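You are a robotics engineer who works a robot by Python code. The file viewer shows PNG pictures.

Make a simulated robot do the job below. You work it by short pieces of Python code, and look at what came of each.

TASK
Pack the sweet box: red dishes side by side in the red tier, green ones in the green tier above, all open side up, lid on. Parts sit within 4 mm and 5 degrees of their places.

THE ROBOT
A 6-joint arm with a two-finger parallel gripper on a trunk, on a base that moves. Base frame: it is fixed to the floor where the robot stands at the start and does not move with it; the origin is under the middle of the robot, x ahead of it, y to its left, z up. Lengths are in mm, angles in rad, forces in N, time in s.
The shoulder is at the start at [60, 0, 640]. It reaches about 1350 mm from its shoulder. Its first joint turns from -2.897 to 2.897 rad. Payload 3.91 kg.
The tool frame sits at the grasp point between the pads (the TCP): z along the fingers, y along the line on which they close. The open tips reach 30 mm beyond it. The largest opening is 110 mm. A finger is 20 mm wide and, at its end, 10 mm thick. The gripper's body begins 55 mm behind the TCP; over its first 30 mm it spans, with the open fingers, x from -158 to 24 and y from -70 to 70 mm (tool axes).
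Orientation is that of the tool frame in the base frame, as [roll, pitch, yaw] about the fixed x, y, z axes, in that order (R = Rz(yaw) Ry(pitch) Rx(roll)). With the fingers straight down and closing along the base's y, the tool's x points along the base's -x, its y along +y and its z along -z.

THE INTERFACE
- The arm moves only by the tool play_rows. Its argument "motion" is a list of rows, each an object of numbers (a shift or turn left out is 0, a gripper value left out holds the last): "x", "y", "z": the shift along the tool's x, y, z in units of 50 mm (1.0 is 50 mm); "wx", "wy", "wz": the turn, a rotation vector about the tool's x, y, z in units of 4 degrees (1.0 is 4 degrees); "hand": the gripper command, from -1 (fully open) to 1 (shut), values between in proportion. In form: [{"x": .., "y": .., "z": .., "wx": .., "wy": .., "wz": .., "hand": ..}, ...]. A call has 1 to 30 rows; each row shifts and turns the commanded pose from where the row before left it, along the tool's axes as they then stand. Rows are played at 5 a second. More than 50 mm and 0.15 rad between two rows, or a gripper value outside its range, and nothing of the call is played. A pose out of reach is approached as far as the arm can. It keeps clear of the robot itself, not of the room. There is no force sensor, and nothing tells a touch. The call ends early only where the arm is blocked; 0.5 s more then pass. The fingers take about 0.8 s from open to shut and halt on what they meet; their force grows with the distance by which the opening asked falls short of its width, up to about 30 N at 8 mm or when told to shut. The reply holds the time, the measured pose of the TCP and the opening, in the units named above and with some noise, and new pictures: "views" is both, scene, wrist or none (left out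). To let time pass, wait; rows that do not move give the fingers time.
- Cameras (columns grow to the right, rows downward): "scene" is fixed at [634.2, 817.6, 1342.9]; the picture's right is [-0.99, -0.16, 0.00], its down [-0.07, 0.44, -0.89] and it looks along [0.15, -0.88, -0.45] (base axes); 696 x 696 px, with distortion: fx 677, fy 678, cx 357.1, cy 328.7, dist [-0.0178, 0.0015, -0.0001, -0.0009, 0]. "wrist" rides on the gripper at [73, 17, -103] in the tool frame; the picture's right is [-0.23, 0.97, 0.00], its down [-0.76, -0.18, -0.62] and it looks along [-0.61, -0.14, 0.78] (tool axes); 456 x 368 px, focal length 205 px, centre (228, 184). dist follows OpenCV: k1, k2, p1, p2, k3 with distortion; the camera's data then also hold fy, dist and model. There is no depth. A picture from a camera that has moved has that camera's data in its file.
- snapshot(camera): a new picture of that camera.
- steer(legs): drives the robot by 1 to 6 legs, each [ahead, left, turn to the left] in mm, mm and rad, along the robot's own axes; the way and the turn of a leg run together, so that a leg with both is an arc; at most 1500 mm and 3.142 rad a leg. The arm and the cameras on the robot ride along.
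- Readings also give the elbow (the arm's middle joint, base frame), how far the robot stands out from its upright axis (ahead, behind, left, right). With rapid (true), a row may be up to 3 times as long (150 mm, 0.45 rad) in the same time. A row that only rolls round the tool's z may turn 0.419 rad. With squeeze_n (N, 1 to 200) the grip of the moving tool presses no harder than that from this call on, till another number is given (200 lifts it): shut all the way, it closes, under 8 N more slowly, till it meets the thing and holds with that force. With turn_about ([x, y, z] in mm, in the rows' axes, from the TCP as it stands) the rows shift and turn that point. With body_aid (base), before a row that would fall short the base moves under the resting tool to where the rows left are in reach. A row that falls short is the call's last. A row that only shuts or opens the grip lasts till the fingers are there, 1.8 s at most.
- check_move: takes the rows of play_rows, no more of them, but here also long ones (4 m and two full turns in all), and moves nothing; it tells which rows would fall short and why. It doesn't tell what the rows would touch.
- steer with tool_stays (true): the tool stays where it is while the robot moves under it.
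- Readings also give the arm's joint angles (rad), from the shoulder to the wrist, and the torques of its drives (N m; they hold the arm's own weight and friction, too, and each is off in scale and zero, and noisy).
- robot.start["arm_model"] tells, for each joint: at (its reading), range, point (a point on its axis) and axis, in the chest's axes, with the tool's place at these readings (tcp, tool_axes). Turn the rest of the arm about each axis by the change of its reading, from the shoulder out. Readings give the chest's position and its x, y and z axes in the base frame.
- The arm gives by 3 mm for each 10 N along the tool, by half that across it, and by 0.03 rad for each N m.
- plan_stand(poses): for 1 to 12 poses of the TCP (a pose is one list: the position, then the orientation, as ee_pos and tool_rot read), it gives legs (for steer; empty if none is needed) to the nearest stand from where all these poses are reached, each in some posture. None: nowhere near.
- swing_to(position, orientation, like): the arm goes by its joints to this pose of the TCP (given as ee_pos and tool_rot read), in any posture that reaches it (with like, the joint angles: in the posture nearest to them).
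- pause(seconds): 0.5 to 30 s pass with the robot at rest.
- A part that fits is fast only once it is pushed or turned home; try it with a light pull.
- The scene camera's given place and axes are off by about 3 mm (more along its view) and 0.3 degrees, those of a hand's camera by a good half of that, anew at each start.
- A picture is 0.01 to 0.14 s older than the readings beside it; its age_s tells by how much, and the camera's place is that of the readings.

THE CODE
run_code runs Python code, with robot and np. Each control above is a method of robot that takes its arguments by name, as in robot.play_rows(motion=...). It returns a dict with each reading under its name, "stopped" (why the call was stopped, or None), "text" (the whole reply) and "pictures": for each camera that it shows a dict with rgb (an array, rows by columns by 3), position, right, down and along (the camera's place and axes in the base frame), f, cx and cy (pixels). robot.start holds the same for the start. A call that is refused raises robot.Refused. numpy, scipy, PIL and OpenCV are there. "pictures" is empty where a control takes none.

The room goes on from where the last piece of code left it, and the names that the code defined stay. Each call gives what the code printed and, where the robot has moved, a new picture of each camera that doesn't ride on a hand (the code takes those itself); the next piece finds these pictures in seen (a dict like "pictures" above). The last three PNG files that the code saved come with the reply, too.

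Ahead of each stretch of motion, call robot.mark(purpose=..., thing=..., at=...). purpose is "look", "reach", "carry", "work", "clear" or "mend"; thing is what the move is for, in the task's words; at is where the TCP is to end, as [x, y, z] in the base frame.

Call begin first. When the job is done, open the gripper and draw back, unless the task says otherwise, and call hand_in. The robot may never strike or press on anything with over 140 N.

Request:
begin()

```text
The code runs in /workdir/runs/start0.
t: 0.0
ee_pos: [399.5, -439.3, 1132.6]
tool_rot: [3.141, -0.001, -3.141]
width: 109.9
joint angles: [0.913, -0.054, 0.0, 1.517, 0.0, 1.677, -0.913]
joint torques: [-0.17, -17.69, 0.9, -25.44, 0.42, -0.15, -0.04]
elbow: [68.7, -10.6, 1232.6]
robot x, y, heading: [-3.1, -1.8, 0.001]
stands out: [561.0, 305.0, 305.0, 509.0]
chest position: [61.6, -0.7, 639.1]
chest axes: [[1.0, 0.0, -0.002], [0.0, 1.0, 0.0014], [0.002, -0.0014, 1.0]]
at 0 s; pictures: scene
```

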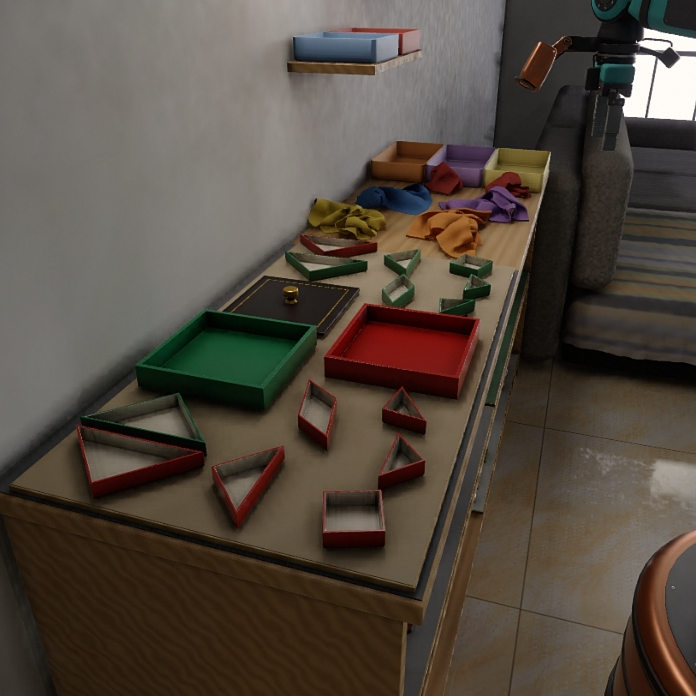

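```python
import json
s=robot.start
for k,v in s.items():
    if k!='pictures': print(k, v)
for k,p in s['pictures'].items():
    print(k,{a:(b if a!='rgb' else b.shape) for a,b in p.items()})
from PIL import Image
import cv2
r=robot.snapshot(camera='wrist')
p=r['pictures']['wrist']
print({a:(b if a!='rgb' else b.shape) for a,b in p.items()})
Image.fromarray(p['rgb']).resize((912,736),Image.LANCZOS).save('w.png')
im=s['pictures']['scene']['rgb']
Image.fromarray(im[220:600,0:540]).resize((1620,1140),Image.LANCZOS).save('s.png')
```

```text
stopped None
text t: 0.0
ee_pos: [399.5, -439.3, 1132.6]
tool_rot: [3.141, -0.001, -3.141]
width: 109.9
joint angles: [0.913, -0.054, 0.0, 1.517, 0.0, 1.677, -0.913]
joint torques: [-0.17, -17.69, 0.9, -25.44, 0.42, -0.15, -0.04]
elbow: [68.7, -10.6, 1232.6]
robot x, y, heading: [-3.1, -1.8, 0.001]
stands out: [561.0, 305.0, 305.0, 509.0]
chest position: [61.6, -0.7, 639.1]
chest axes: [[1.0, 0.0, -0.002], [0.0, 1.0, 0.0014], [0.002, -0.0014, 1.0]]
t 0.0
ee_pos [399.5, -439.3, 1132.6]
tool_rot [3.141, -0.001, -3.141]
width 109.9
joint angles [0.913, -0.054, 0.0, 1.517, 0.0, 1.677, -0.913]
joint torques [-0.17, -17.69, 0.9, -25.44, 0.42, -0.15, -0.04]
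elbow [68.7, -10.6, 1232.6]
robot x, y, heading [-3.1, -1.8, 0.001]
stands out [561.0, 305.0, 305.0, 509.0]
chest position [61.6, -0.7, 639.1]
chest axes [[1.0, 0.0, -0.002], [0.0, 1.0, 0.0014], [0.002, -0.0014, 1.0]]
arm_model {'at': [0.91333, -0.0548, 0.0, 1.51721, 0.00052, 1.67796, -0.91316], 'range': [[-2.86234, 2.86234], [-1.46608, 2.05949], [0.0, 0.0], [0.03491, 2.56563], [-2.86234, 2.86234], [-2.00713, 2.00713], [-3.00197, 3.00197]], 'point': [[-1.0, 0.7, -149.4], [-1.3, 0.9, 0.6], [-7.6, 8.9, 178.2], [5.9, -9.1, 595.1], [109.1, -142.9, 660.4], [335.1, -435.6, 701.5], [335.3, -435.8, 631.5]], 'axis': [[0.002, -0.0014, -1.0], [0.7915, 0.6111, 0.0008], [0.0, 0.0, 0.0], [0.7915, 0.6111, 0.0008], [0.6073, -0.7867, 0.1105], [0.7915, 0.6112, 0.0012], [0.0031, -0.002, -1.0]], 'slides': [False, False, False, False, False, False, False], 'tcp': [335.7, -436.0, 496.5], 'tool_axes': [[-1.0, 0.0001, -0.0031], [0.0001, 1.0, -0.002], [0.0031, -0.002, -1.0]]}
scene {'position': array([ 634.2,  817.6, 1342.9]), 'right': array([-0.9867, -0.1626,  0.    ]), 'down': array([-0.0733,  0.4449, -0.8926]), 'along': array([ 0.1452, -0.8807, -0.4509]), 'f': 677.0, 'cx': 357.1, 'cy': 328.7, 'fy': 678.0, 'dist': array([-0.0178,  0.0015, -0.0001, -0.0009,  0.    ]), 'model': 'radial', 'age_s': 0.101, 'rgb': (696, 696, 3)}
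wrist {'position': array([ 326.7, -422.1, 1235.3]), 'right': array([ 2.281e-01,  9.736e-01, -8.000e-04]), 'down': array([ 0.7626, -0.1781,  0.6218]), 'along': array([ 0.6052, -0.1424, -0.7832]), 'f': 205.2, 'cx': 228.0, 'cy': 184.0, 'age_s': 0.026, 'rgb': (368, 456, 3)}
{'position': array([ 326.7, -422.1, 1235.3]), 'right': array([ 2.281e-01,  9.736e-01, -8.000e-04]), 'down': array([ 0.7626, -0.1781,  0.6218]), 'along': array([ 0.6052, -0.1424, -0.7832]), 'f': 205.2, 'cx': 228.0, 'cy': 184.0, 'age_s': 0.026, 'rgb': (368, 456, 3)}
at 0 s; pictures: w.png, s.png
```

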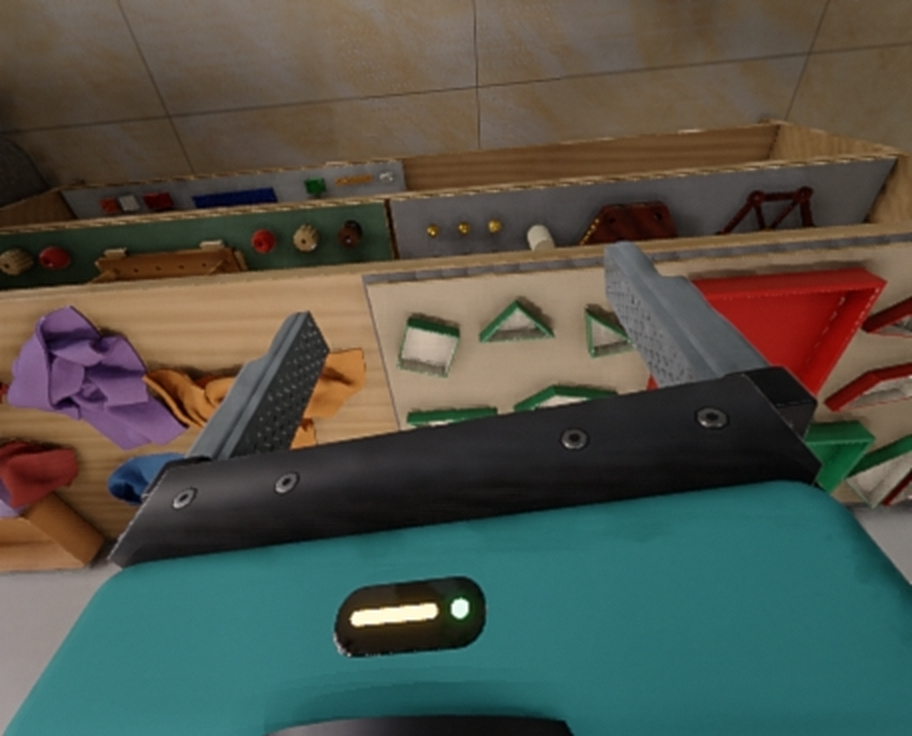

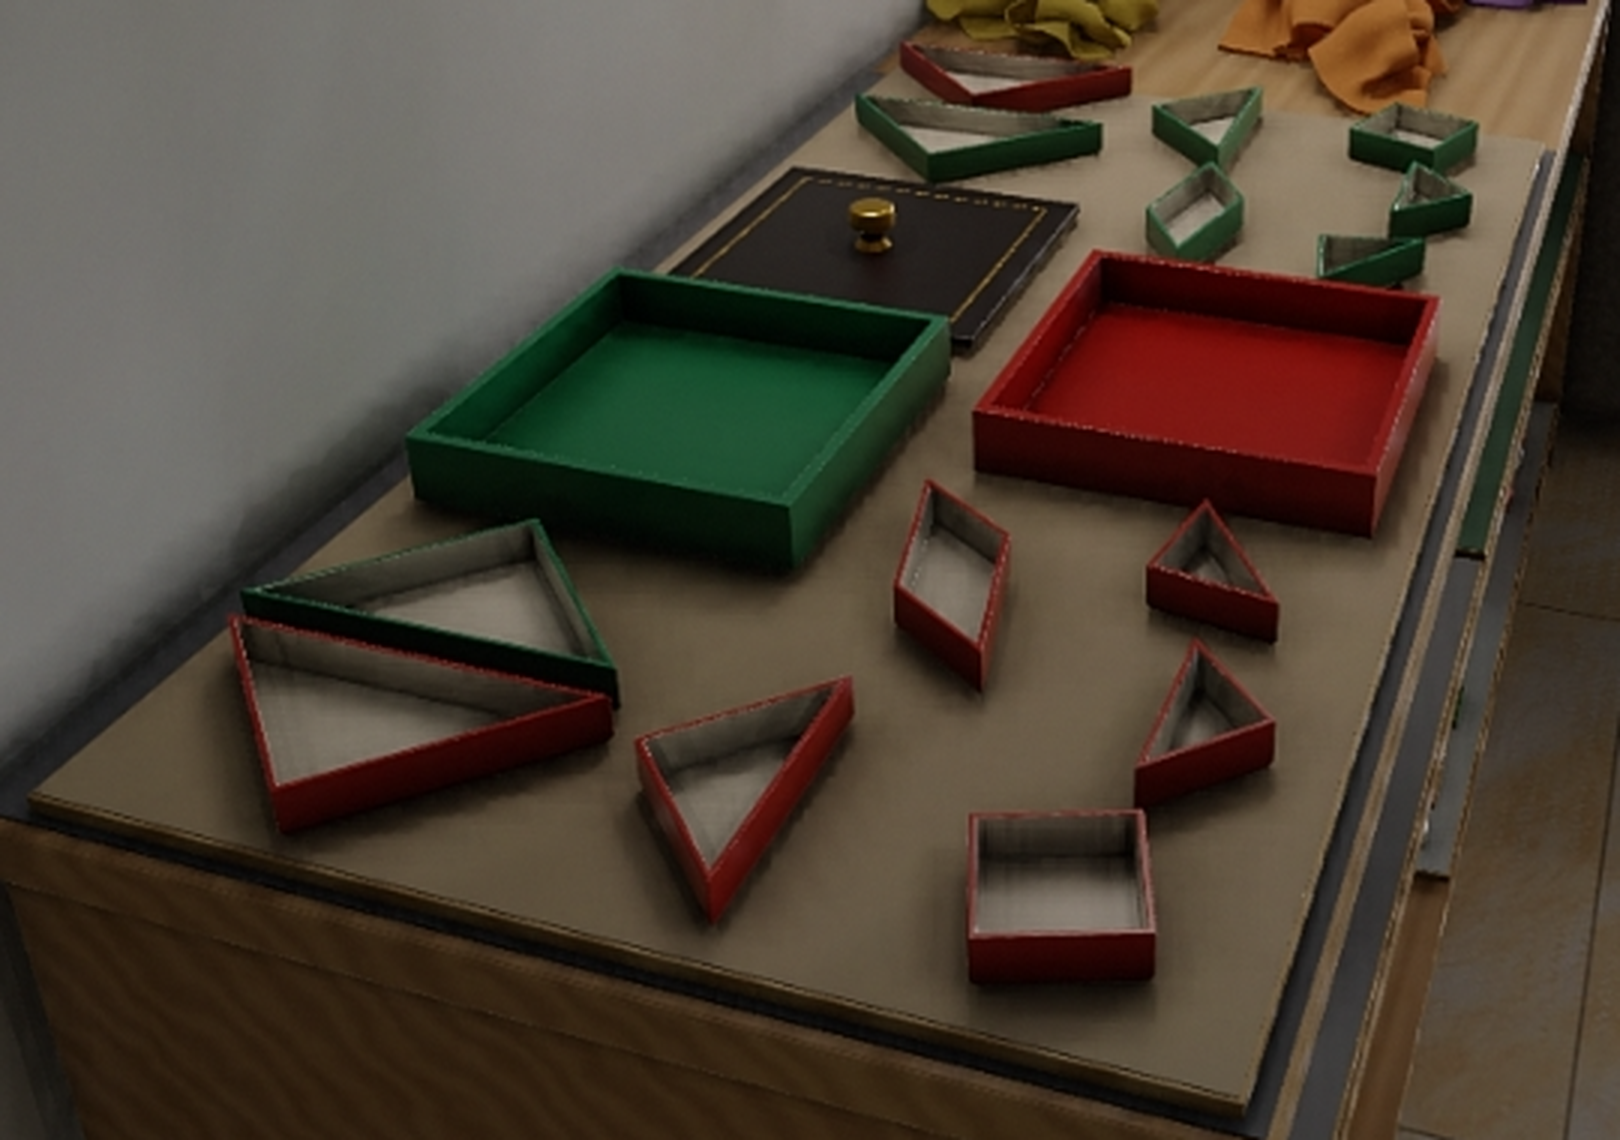

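```python
import time
def avg_snap(cam,n=6):
    ims=[];ps=[]
    for i in range(n):
        r=robot.snapshot(camera=cam); p=r['pictures'][cam]; ims.append(p['rgb'].astype(np.float32)); ps.append(p)
    p=dict(ps[-1]); p['rgb']=np.mean(ims,0)
    for k in ['position','right','down','along']:
        p[k]=np.mean([q[k] for q in ps],0)
    p['sd']=float(np.std(ims,0).mean())
    return p
S0=avg_snap('scene',8); W0=avg_snap('wrist',8)
print(S0['sd'],W0['sd'], r.keys(), r['text'])
def crop(p,x0,y0,x1,y1,k,name=None,gam=0.7,grid=True):
    im=np.clip(p['rgb'],0,255).astype(np.float32)/255
    im=(im**gam*255).astype(np.uint8)
    c=cv2.resize(im[y0:y1,x0:x1],None,fx=k,fy=k,interpolation=cv2.INTER_CUBIC)
    c=np.ascontiguousarray(c)
    if grid:
        for x in range((x0+9)//10*10,x1,10):
            X=int((x-x0+0.5)*k); cv2.line(c,(X,0),(X,8),(255,255,0),1)
            if x%20==0: cv2.putText(c,str(x),(X-12,20),0,0.4,(255,255,0),1)
        for y in range((y0+9)//10*10,y1,10):
            Y=int((y-y0+0.5)*k); cv2.line(c,(0,Y),(8,Y),(255,255,0),1)
            if y%20==0: cv2.putText(c,str(y),(10,Y+4),0,0.4,(255,255,0),1)
    if name: Image.fromarray(c).save(name)
    return c
crop(S0,270,220,510,400,6,'a.png');crop(W0,180,110,456,260,5,'b.png');crop(S0,490,0,696,170,5,'c.png')
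```

```text
0.6875541806221008 3.712392807006836 dict_keys(['stopped', 'text', 'taken', 'pictures']) taken
at 0 s; pictures: a.png, b.png, c.png
```

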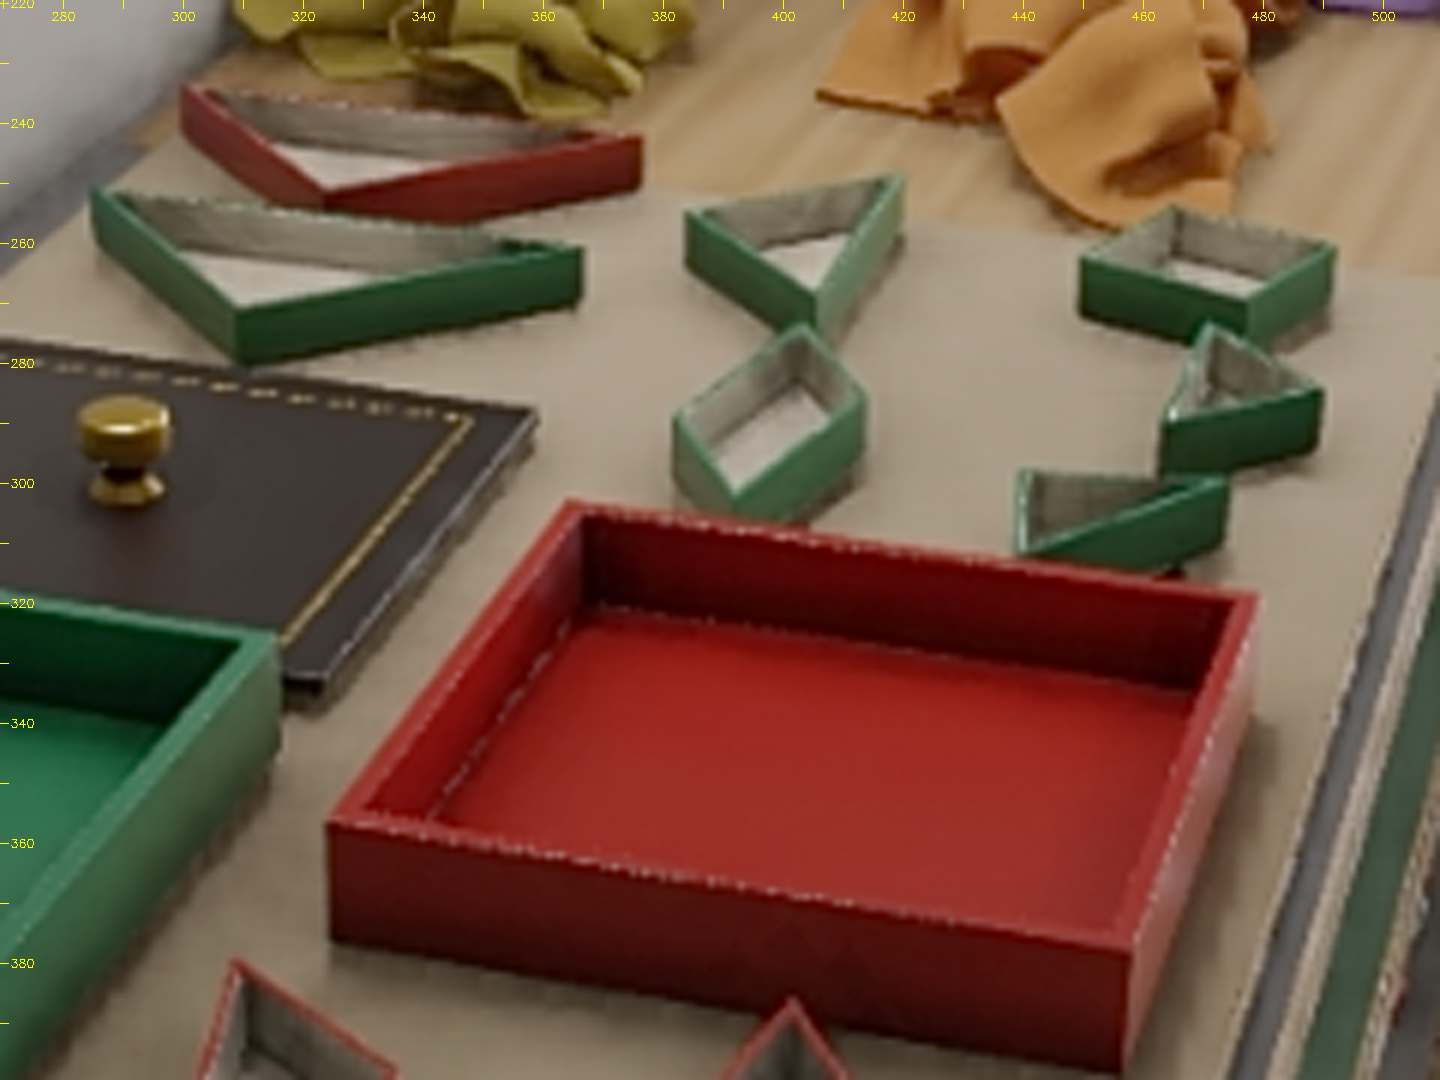

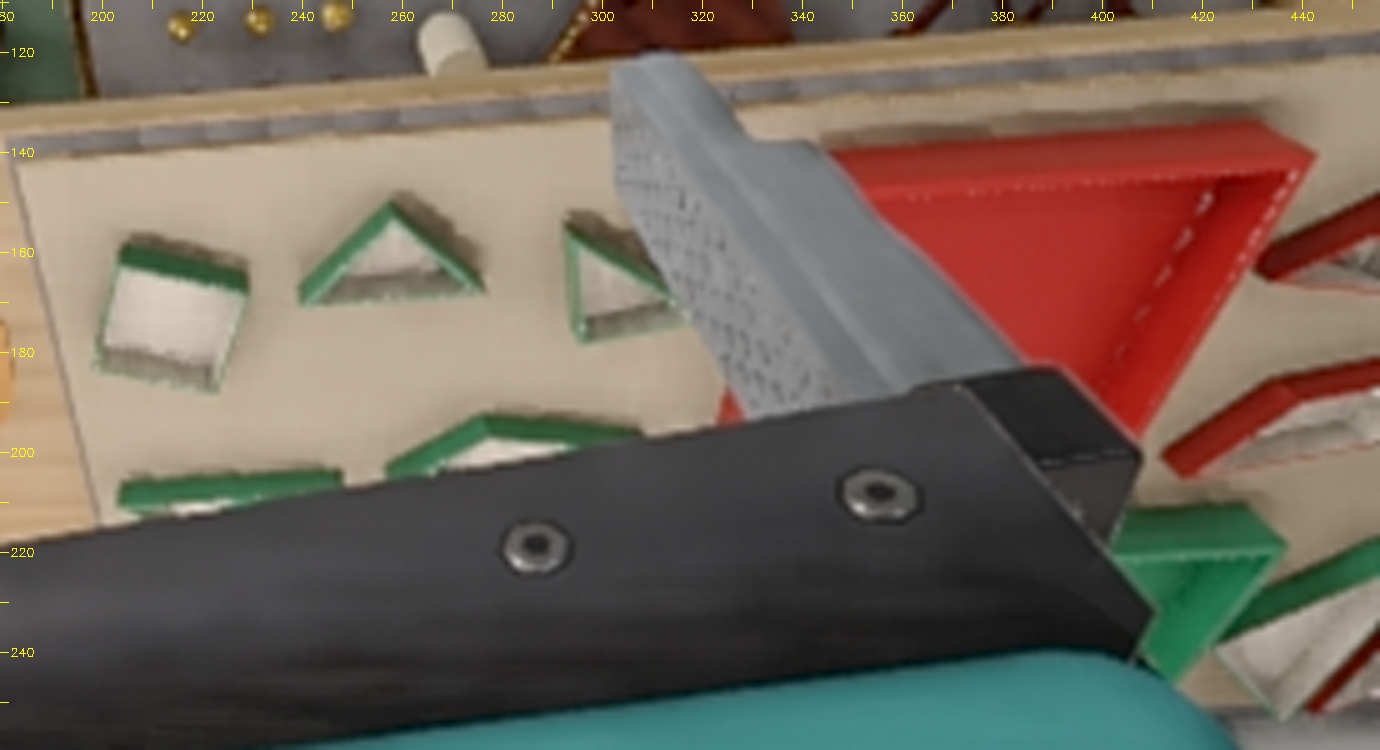

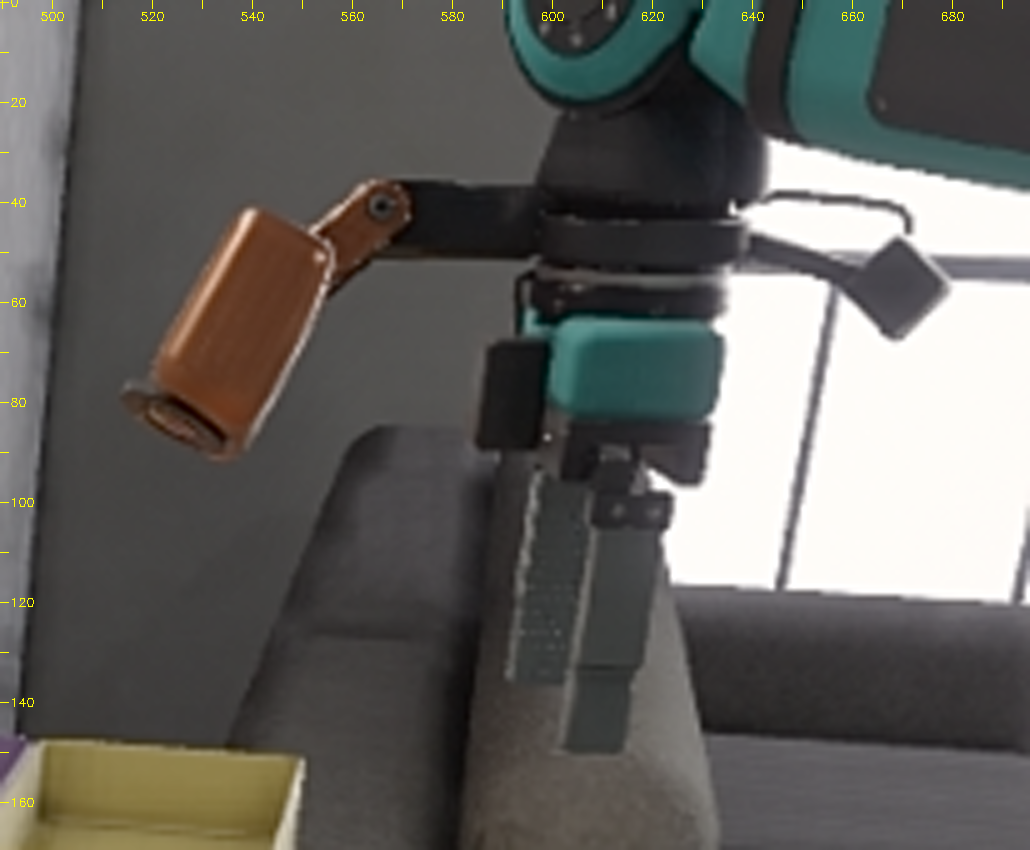

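```python
def camR(p):
    R=np.array([p['right'],p['down'],p['along']],float)
    U,_,Vt=np.linalg.svd(R); return U@Vt
def proj(p,X):
    X=np.atleast_2d(X); c=(X-p['position'])@camR(p).T
    x=c[:,0]/c[:,2]; y=c[:,1]/c[:,2]
    if 'dist' in p and p['dist'] is not None:
        k1,k2,p1,p2,k3=p['dist']; r2=x*x+y*y; d=1+k1*r2+k2*r2*r2+k3*r2**3
        x,y=x*d+2*p1*x*y+p2*(r2+2*x*x), y*d+p1*(r2+2*y*y)+2*p2*x*y
    return np.c_[p['f']*x+p['cx'],p.get('fy',p['f'])*y+p['cy']]
def ray(p,uv):
    uv=np.atleast_2d(np.array(uv,float))
    xd=(uv[:,0]-p['cx'])/p['f']; yd=(uv[:,1]-p['cy'])/p.get('fy',p['f']); x,y=xd.copy(),yd.copy()
    if 'dist' in p and p['dist'] is not None:
        k1,k2,p1,p2,k3=p['dist']
        for i in range(8):
            r2=x*x+y*y; d=1+k1*r2+k2*r2*r2+k3*r2**3
            x,y=(xd-(2*p1*x*y+p2*(r2+2*x*x)))/d,(yd-(p1*(r2+2*y*y)+2*p2*x*y))/d
    d=np.c_[x,y,np.ones_like(x)]@camR(p); return d/np.linalg.norm(d,axis=1)[:,None]
def onz(p,uv,z):
    d=ray(p,uv); t=(z-p['position'][2])/d[:,2]; return p['position']+d*t[:,None]
def tri(obs):
    A=np.zeros((3,3));b=np.zeros(3)
    for p,uv in obs:
        d=ray(p,uv)[0]; M=np.eye(3)-np.outer(d,d); A+=M; b+=M@p['position']
    X=np.linalg.solve(A,b)
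    return X,[np.round(proj(p,X)[0]-uv,2) for p,uv in obs]
np.set_printoptions(precision=2,suppress=True,linewidth=160)
A=lambda X,Y:np.array([270+X/6,220+Y/6]); B=lambda X,Y:np.array([180+X/5,110+Y/5])
pairs=[((1337,246),(120,268)),((1250,297),(249,292)),((1080,255),(218,394)),((1172,205),(93,366)),((1132,945),(1316,155)),((1125,1075),(1258,120)),
((1325,388),(392,215)),((1210,320),(298,306)),((1160,425),(487,293)),((1228,477),(563,232)),((1016,470),(580,345))]
for a,b in pairs: print(tri([(S0,A(*a)),(W0,B(*b))]))
C=lambda X,Y:np.array([0+X/3,220+Y/3])
print(tri([(S0,C(790,503)),(W0,B(1287,545))]))
```

```text
(array([ 568.74, -536.81,  830.75]), [array([0.43, 0.36]), array([-0.02,  0.5 ])])
(array([ 597.42, -481.59,  830.57]), [array([0.97, 0.85]), array([-0.06,  1.1 ])])
(array([ 655.83, -511.35,  830.29]), [array([0.9 , 0.95]), array([-0.06,  1.05])])
(array([ 625.07, -569.  ,  828.98]), [array([1.02, 1.03]), array([-0.07,  1.23])])
(array([623.91, -28.1 , 842.43]), [array([1.52, 0.99]), array([-0.37,  1.25])])
(array([623.82, -25.73, 807.83]), [array([1.06, 0.66]), array([-0.25,  0.82])])
(array([ 572.66, -409.5 ,  829.19]), [array([1.28, 0.96]), array([-0.1 ,  1.37])])
(array([ 610.72, -460.38,  830.04]), [array([0.86, 0.77]), array([-0.06,  0.96])])
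(array([ 624.8 , -371.03,  829.26]), [array([1.06, 0.91]), array([-0.08,  1.1 ])])
(array([ 601.62, -334.43,  828.26]), [array([1.96, 1.5 ]), array([-0.18,  1.97])])
(array([ 667.38, -328.54,  829.11]), [array([1.21, 1.13]), array([-0.09,  1.22])])
(array([889.3 ,  51.84, 845.79]), [array([1.76, 2.13]), array([0.06, 1.37])])
at 0 s; pictures: none, as the robot has not moved
```

```python
crop(S0,60,380,300,540,6,'a.png');crop(S0,280,370,450,560,6,'b.png');crop(S0,125,260,370,420,6,'c.png')
```

```text
at 0 s; pictures: a.png, b.png, c.png
```

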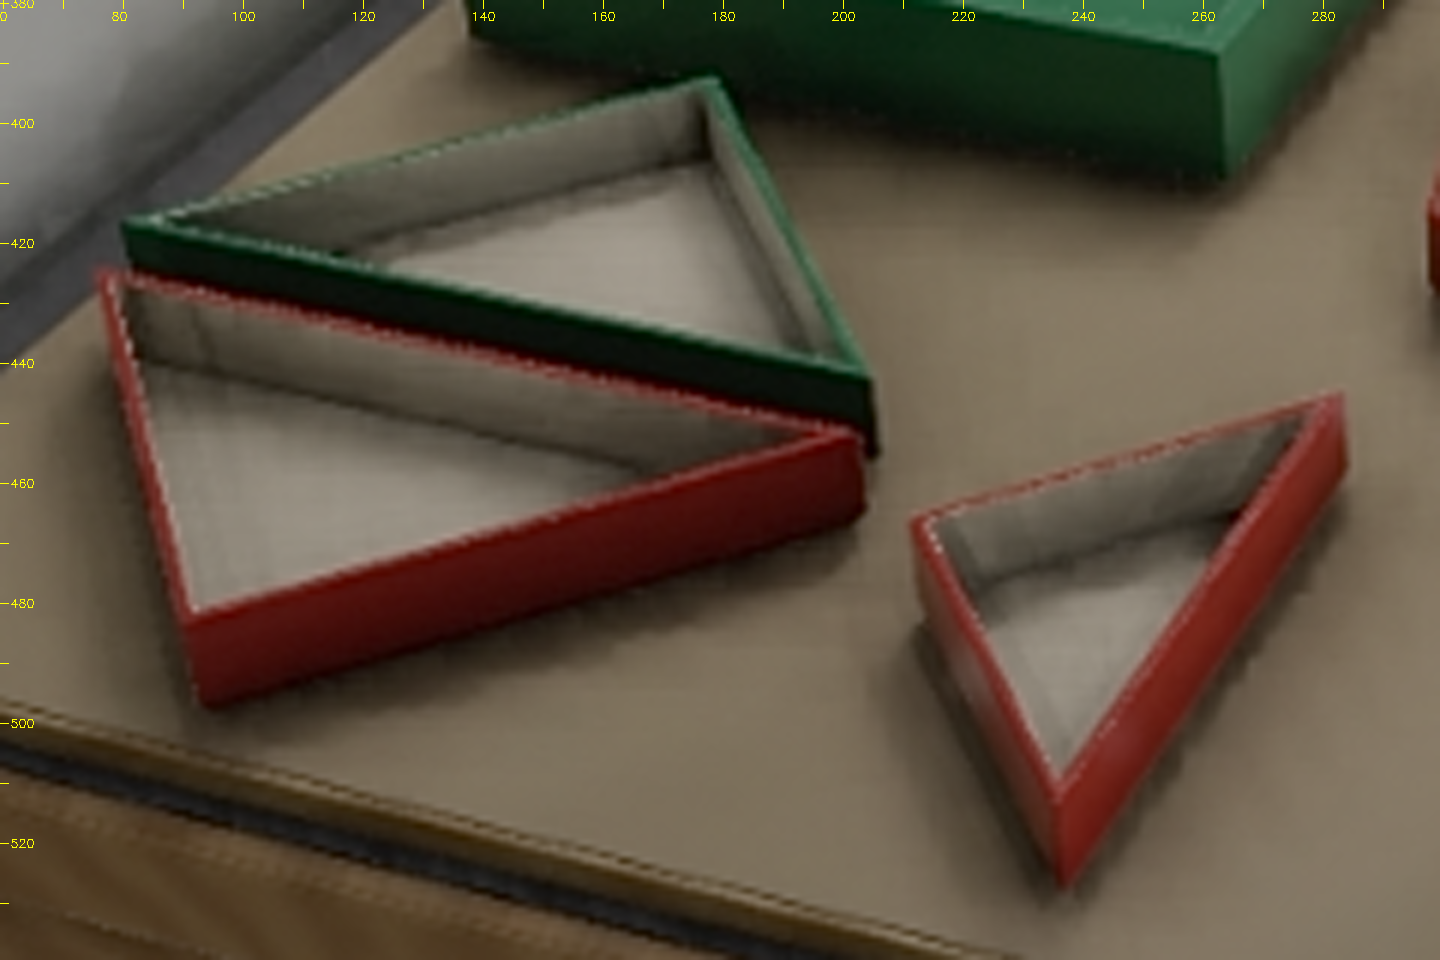

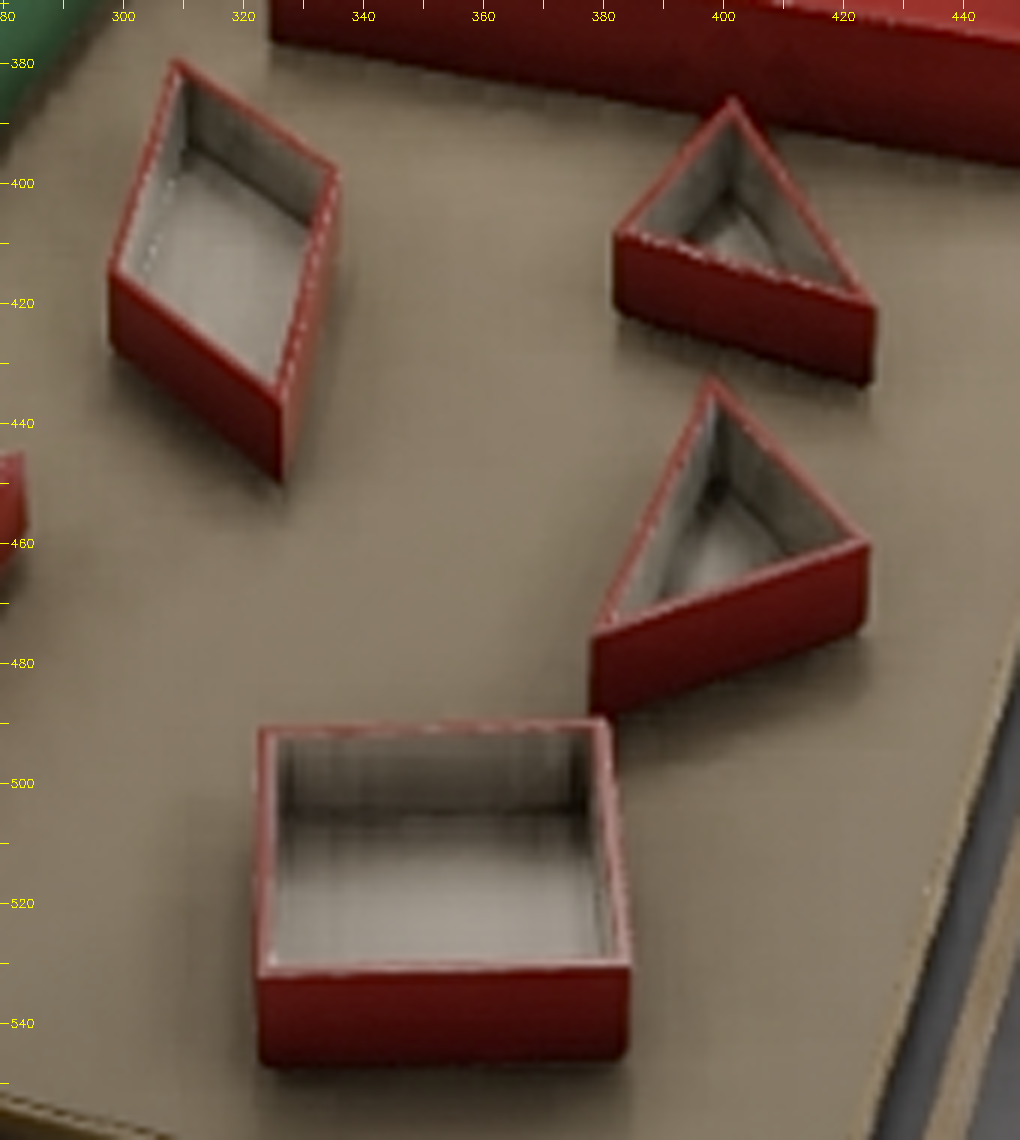

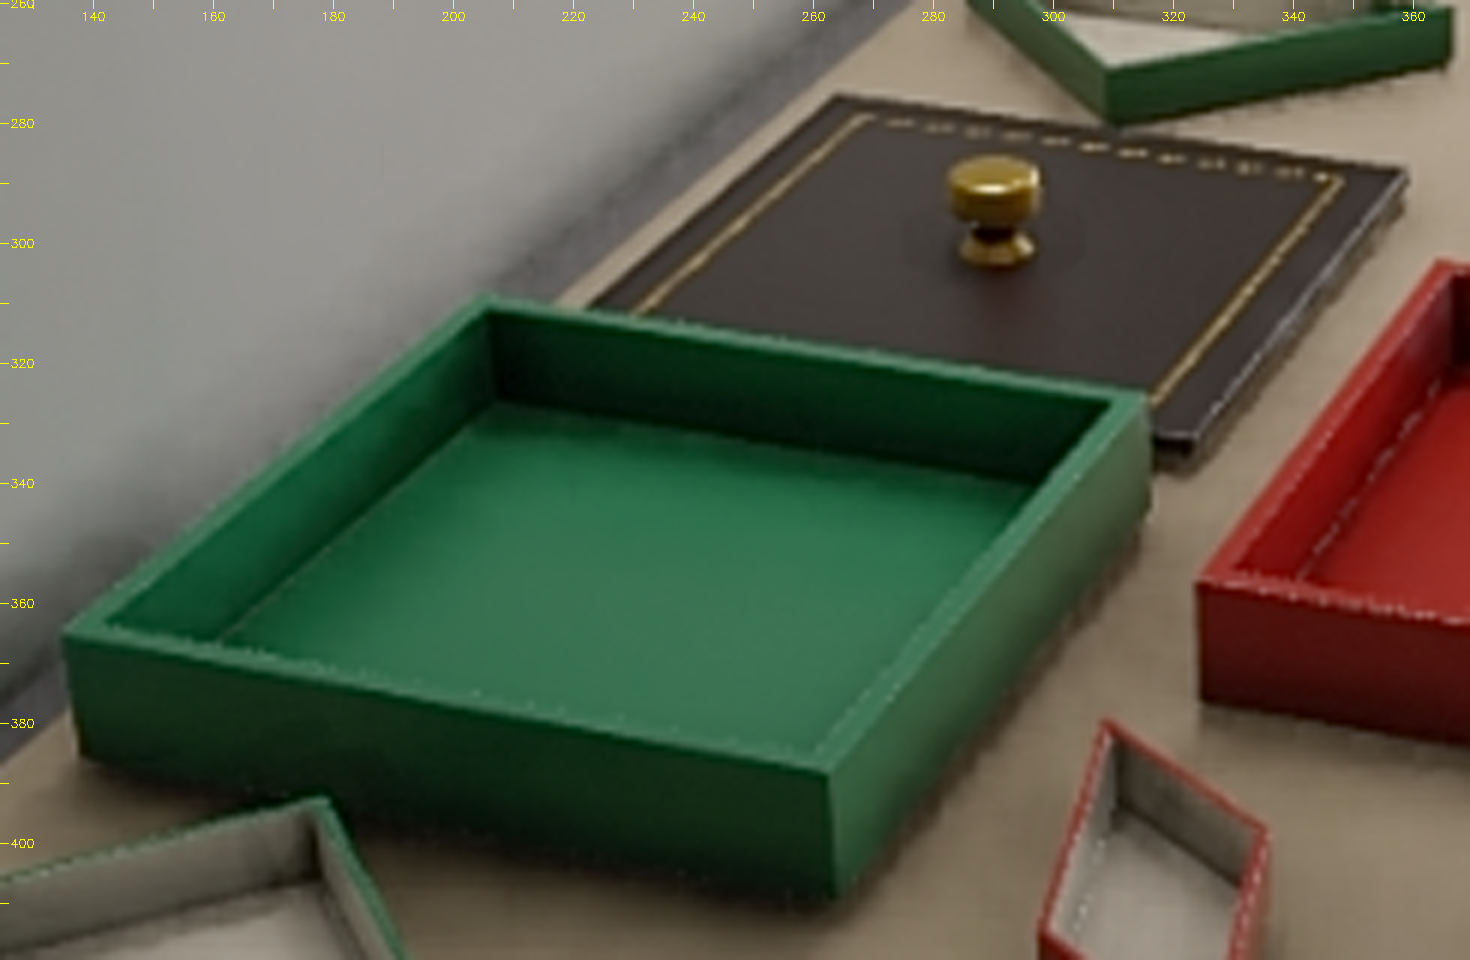

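```python
a=lambda L:np.array([60,380])+np.array(L)/6; b=lambda L:np.array([280,370])+np.array(L)/6; c=lambda L:np.array([125,260])+np.array(L)/6; d=lambda L:np.array([270,220])+np.array(L)/6
px={'gL1':a([(716,75),(120,222),(874,380)]),'rL1':a([(190,622),(864,436),(95,266)]),'rM':a([(910,520),(1060,800),(1343,392)]),
'rP':b([(175,57),(108,272),(282,402),(341,172)]),'rS1':b([(612,236),(877,309),(733,95)]),'rS2':b([(871,541),(711,374),(589,638)]),'rQ':b([(258,727),(256,977),(632,967),(607,718)]),
'rL2':d([(327,193),(643,137),(180,82)]),'gL2':d([(237,311),(584,248),(90,186)]),'gM':d([(684,211),(817,297),(905,173)]),'gP':d([(805,321),(672,418),(735,492),(866,393)]),
'gQ':d([(1337,246),(1172,205),(1080,255),(1250,297)]),'gS1':d([(1325,388),(1210,320),(1160,425)]),'gS2':d([(1016,470),(1013,560),(1228,477)])}
tp={'RT':d([(567,498),(326,823),(1132,948),(1259,594)]),'RTi':d([(585,517),(362,810),(1112,925),(1230,604)]),'GT':c([(481,294),(60,636),(829,773),(1146,394)]),'GTi':c([(490,309),(104,625),(812,752),(1112,403)])}
P0={}
for k,v in list(px.items())+list(tp.items()):
    X=onz(S0,v,830 if k in px else 844)[:,:2]; P0[k]=X
    e=np.roll(X,-1,0)-X
    print(k,np.round(X).tolist(),'len',np.linalg.norm(e,axis=1).round(1),'ang',np.degrees(np.arctan2(e[:,1],e[:,0])).round(1))
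print(onz(S0,c([(835,93),(1410,170),(1197,436)]),815))
# heights from vertical edges
def hgt(top,bot,z):
    X=onz(S0,top,z)[0]; zs=np.arange(780,830,0.1); e=[np.linalg.norm(proj(S0,[X[0],X[1],q])[0]-bot) for q in zs]; return zs[np.argmin(e)].round(1),min(e).round(2)
print(hgt(a([(190,622)]),a([(204,711)])[0],830),hgt(a([(1060,800)]),a([(1066,890)])[0],830),hgt(b([(256,977)]),b([(262,1068)])[0],830),hgt(b([(282,402)]),b([(283,484)])[0],830))
print(hgt(c([(829,773)]),c([(837,900)])[0],844),hgt(c([(60,636)]),c([(80,756)])[0],844),hgt(d([(326,823)]),d([(331,942)])[0],844),hgt(d([(1132,948)]),d([(1125,1075)])[0],844))
print(hgt(c([(490,309)]),c([(497,400)])[0],844),hgt(d([(585,517)]),d([(585,605)])[0],844))
# top-down rectified
def ortho(p,z,x0,x1,y0,y1,k,gam=0.7):
    xs=np.arange(x1,x0,-1/k); ys=np.arange(y1,y0,-1/k)
    Y,X=np.meshgrid(ys,xs); uv=proj(p,np.c_[X.ravel(),Y.ravel(),np.full(X.size,z)])-0.5
    im=cv2.remap(np.asarray(p['rgb'],np.float32),uv[:,0].reshape(X.shape).astype(np.float32),uv[:,1].reshape(X.shape).astype(np.float32),cv2.INTER_CUBIC)
    return np.ascontiguousarray(((np.clip(im,0,255)/255)**gam*255).astype(np.uint8))
Image.fromarray(ortho(S0,830,480,1150,-700,400,1.4)).save('a.png')
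```

```text
gL1 [[1015.0, 54.0], [1123.0, 134.0], [936.0, 162.0]] len [133.8 189.2 134.3] ang [ 36.7 171.5 -53.5]
rL1 [[1038.0, 258.0], [931.0, 181.0], [1119.0, 151.0]] len [132.4 190.8 134.5] ang [-144.2   -9.   127.1]
rM [[912.0, 206.0], [856.0, 278.0], [837.0, 150.0]] len [ 91.2 129.2  92.7] ang [127.3 -98.5  36.6]
rP [[842.0, -10.0], [836.0, 83.0], [787.0, 124.0], [792.0, 34.0]] len [93.2 63.7 90.6 66.4] ang [ 93.7 139.2 -87.1 -41.6]
rS1 [[726.0, 50.0], [665.0, 69.0], [706.0, -15.0]] len [64.4 93.4 68.2] ang [162.7 -64.2  72.3]
rS2 [[660.0, 151.0], [698.0, 99.0], [712.0, 191.0]] len [64.6 92.5 65.4] ang [ -53.7   81.3 -143. ]
rQ [[771.0, 227.0], [758.0, 292.0], [693.0, 279.0], [706.0, 214.0]] len [66.1 66.2 66.3 66.5] ang [ 101.6 -168.6  -78.6   11.6]
rL2 [[929.0, -535.0], [824.0, -612.0], [1010.0, -646.0]] len [130.1 188.7 137.7] ang [-143.3  -10.2  126.2]
gL2 [[935.0, -419.0], [829.0, -496.0], [1015.0, -528.0]] len [131.  188.6 134.8] ang [-144.2   -9.8  126.2]
gM [[799.0, -537.0], [744.0, -463.0], [724.0, -590.0]] len [ 92.3 127.8  91.1] ang [126.5 -98.9  34.9]
gP [[746.0, -441.0], [779.0, -354.0], [753.0, -301.0], [721.0, -384.0]] len [93.7 58.8 88.8 62.9] ang [  69.2  116.5 -111.5  -66.1]
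gQ [[570.0, -541.0], [627.0, -572.0], [658.0, -517.0], [599.0, -487.0]] len [65.9 62.9 65.7 61.2] ang [ -28.5   61.   153.  -119.2]
gS1 [[575.0, -412.0], [612.0, -464.0], [627.0, -373.0]] len [64.3 92.1 64.6] ang [ -54.5   81.  -143.3]
gS2 [[670.0, -331.0], [667.0, -267.0], [605.0, -337.0]] len [64.6 93.3 64.7] ang [  92.4 -131.4    4.8]
RT [[798.0, -258.0], [828.0, -55.0], [626.0, -26.0], [597.0, -226.0]] len [205.4 204.  201.8 204. ] ang [ 81.6 172.  -98.4  -9. ]
RTi [[791.0, -246.0], [821.0, -63.0], [631.0, -36.0], [605.0, -218.0]] len [185.3 191.2 183.8 188.3] ang [ 80.9 172.  -98.3  -8.4]
GT [[1067.0, -189.0], [1098.0, 17.0], [894.0, 47.0], [863.0, -157.0]] len [207.7 207.  206.1 206.2] ang [ 81.4 171.6 -98.4  -8.9]
GTi [[1061.0, -179.0], [1090.0, 10.0], [900.0, 39.0], [871.0, -150.0]] len [191.5 192.1 190.8 191.8] ang [ 81.3 171.3 -98.6  -8.9]
[[1031.14 -420.62  815.  ]
 [ 827.05 -387.37  815.  ]
 [ 856.7  -189.63  815.  ]]
(np.float64(808.3), np.float64(1.0)) (np.float64(808.5), np.float64(0.58)) (np.float64(808.5), np.float64(0.54)) (np.float64(808.5), np.float64(0.17))
(np.float64(809.0), np.float64(0.23)) (np.float64(809.5), np.float64(0.08)) (np.float64(809.2), np.float64(0.34)) (np.float64(808.3), np.float64(0.51))
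(np.float64(814.9), np.float64(0.51)) (np.float64(815.5), np.float64(0.11))
at 0 s; pictures: a.png
```

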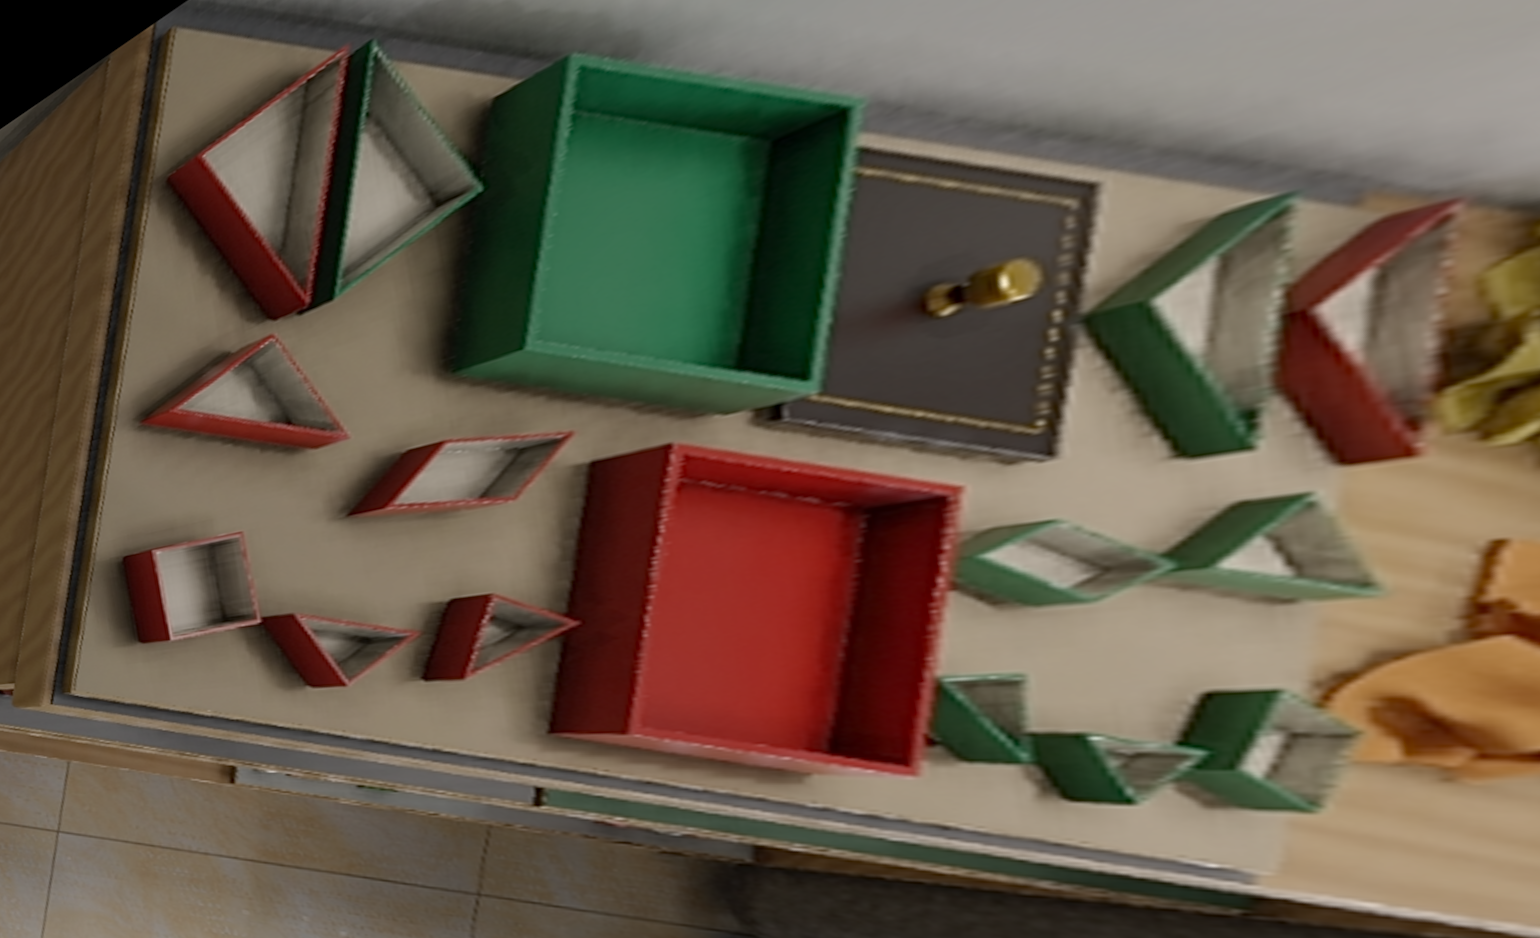

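```python
import os; print(os.cpu_count())
crop(S0,0,0,696,696,2,'a.png')
crop(W0,0,0,456,368,3,'b.png')
print('mat corners',onz(S0,[(10.5,485.5),(414,587),(514,268)],808))
print('board edge',onz(S0,[(425,603),(0,492),(548,192)],803))
print('wall/top line',onz(S0,[(0,475),(100,398),(290,238),(370,172)],803))
print('wrist front edge',onz(W0,[(0,146),(180,133),(456,112)],803))
try:
    import numba; print('numba')
except Exception as e: print(e)
```

```text
2
mat corners [[1150.45  253.92  808.  ]
 [ 657.06  328.3   808.  ]
 [ 522.66 -564.59  808.  ]]
board edge [[  644.8    341.93   803.  ]
 [ 1160.5    261.62   803.  ]
 [  396.51 -1211.69   803.  ]]
wall/top line [[ 1180.37   232.75   803.  ]
 [ 1144.91    47.79   803.  ]
 [ 1045.94  -687.68   803.  ]
 [  950.66 -1362.08   803.  ]]
wrist front edge [[ 428.15 -995.94  803.  ]
 [ 493.78 -572.38  803.  ]
 [ 581.65   10.05  803.  ]]
No module named 'numba'
at 0 s; pictures: a.png, b.png
```

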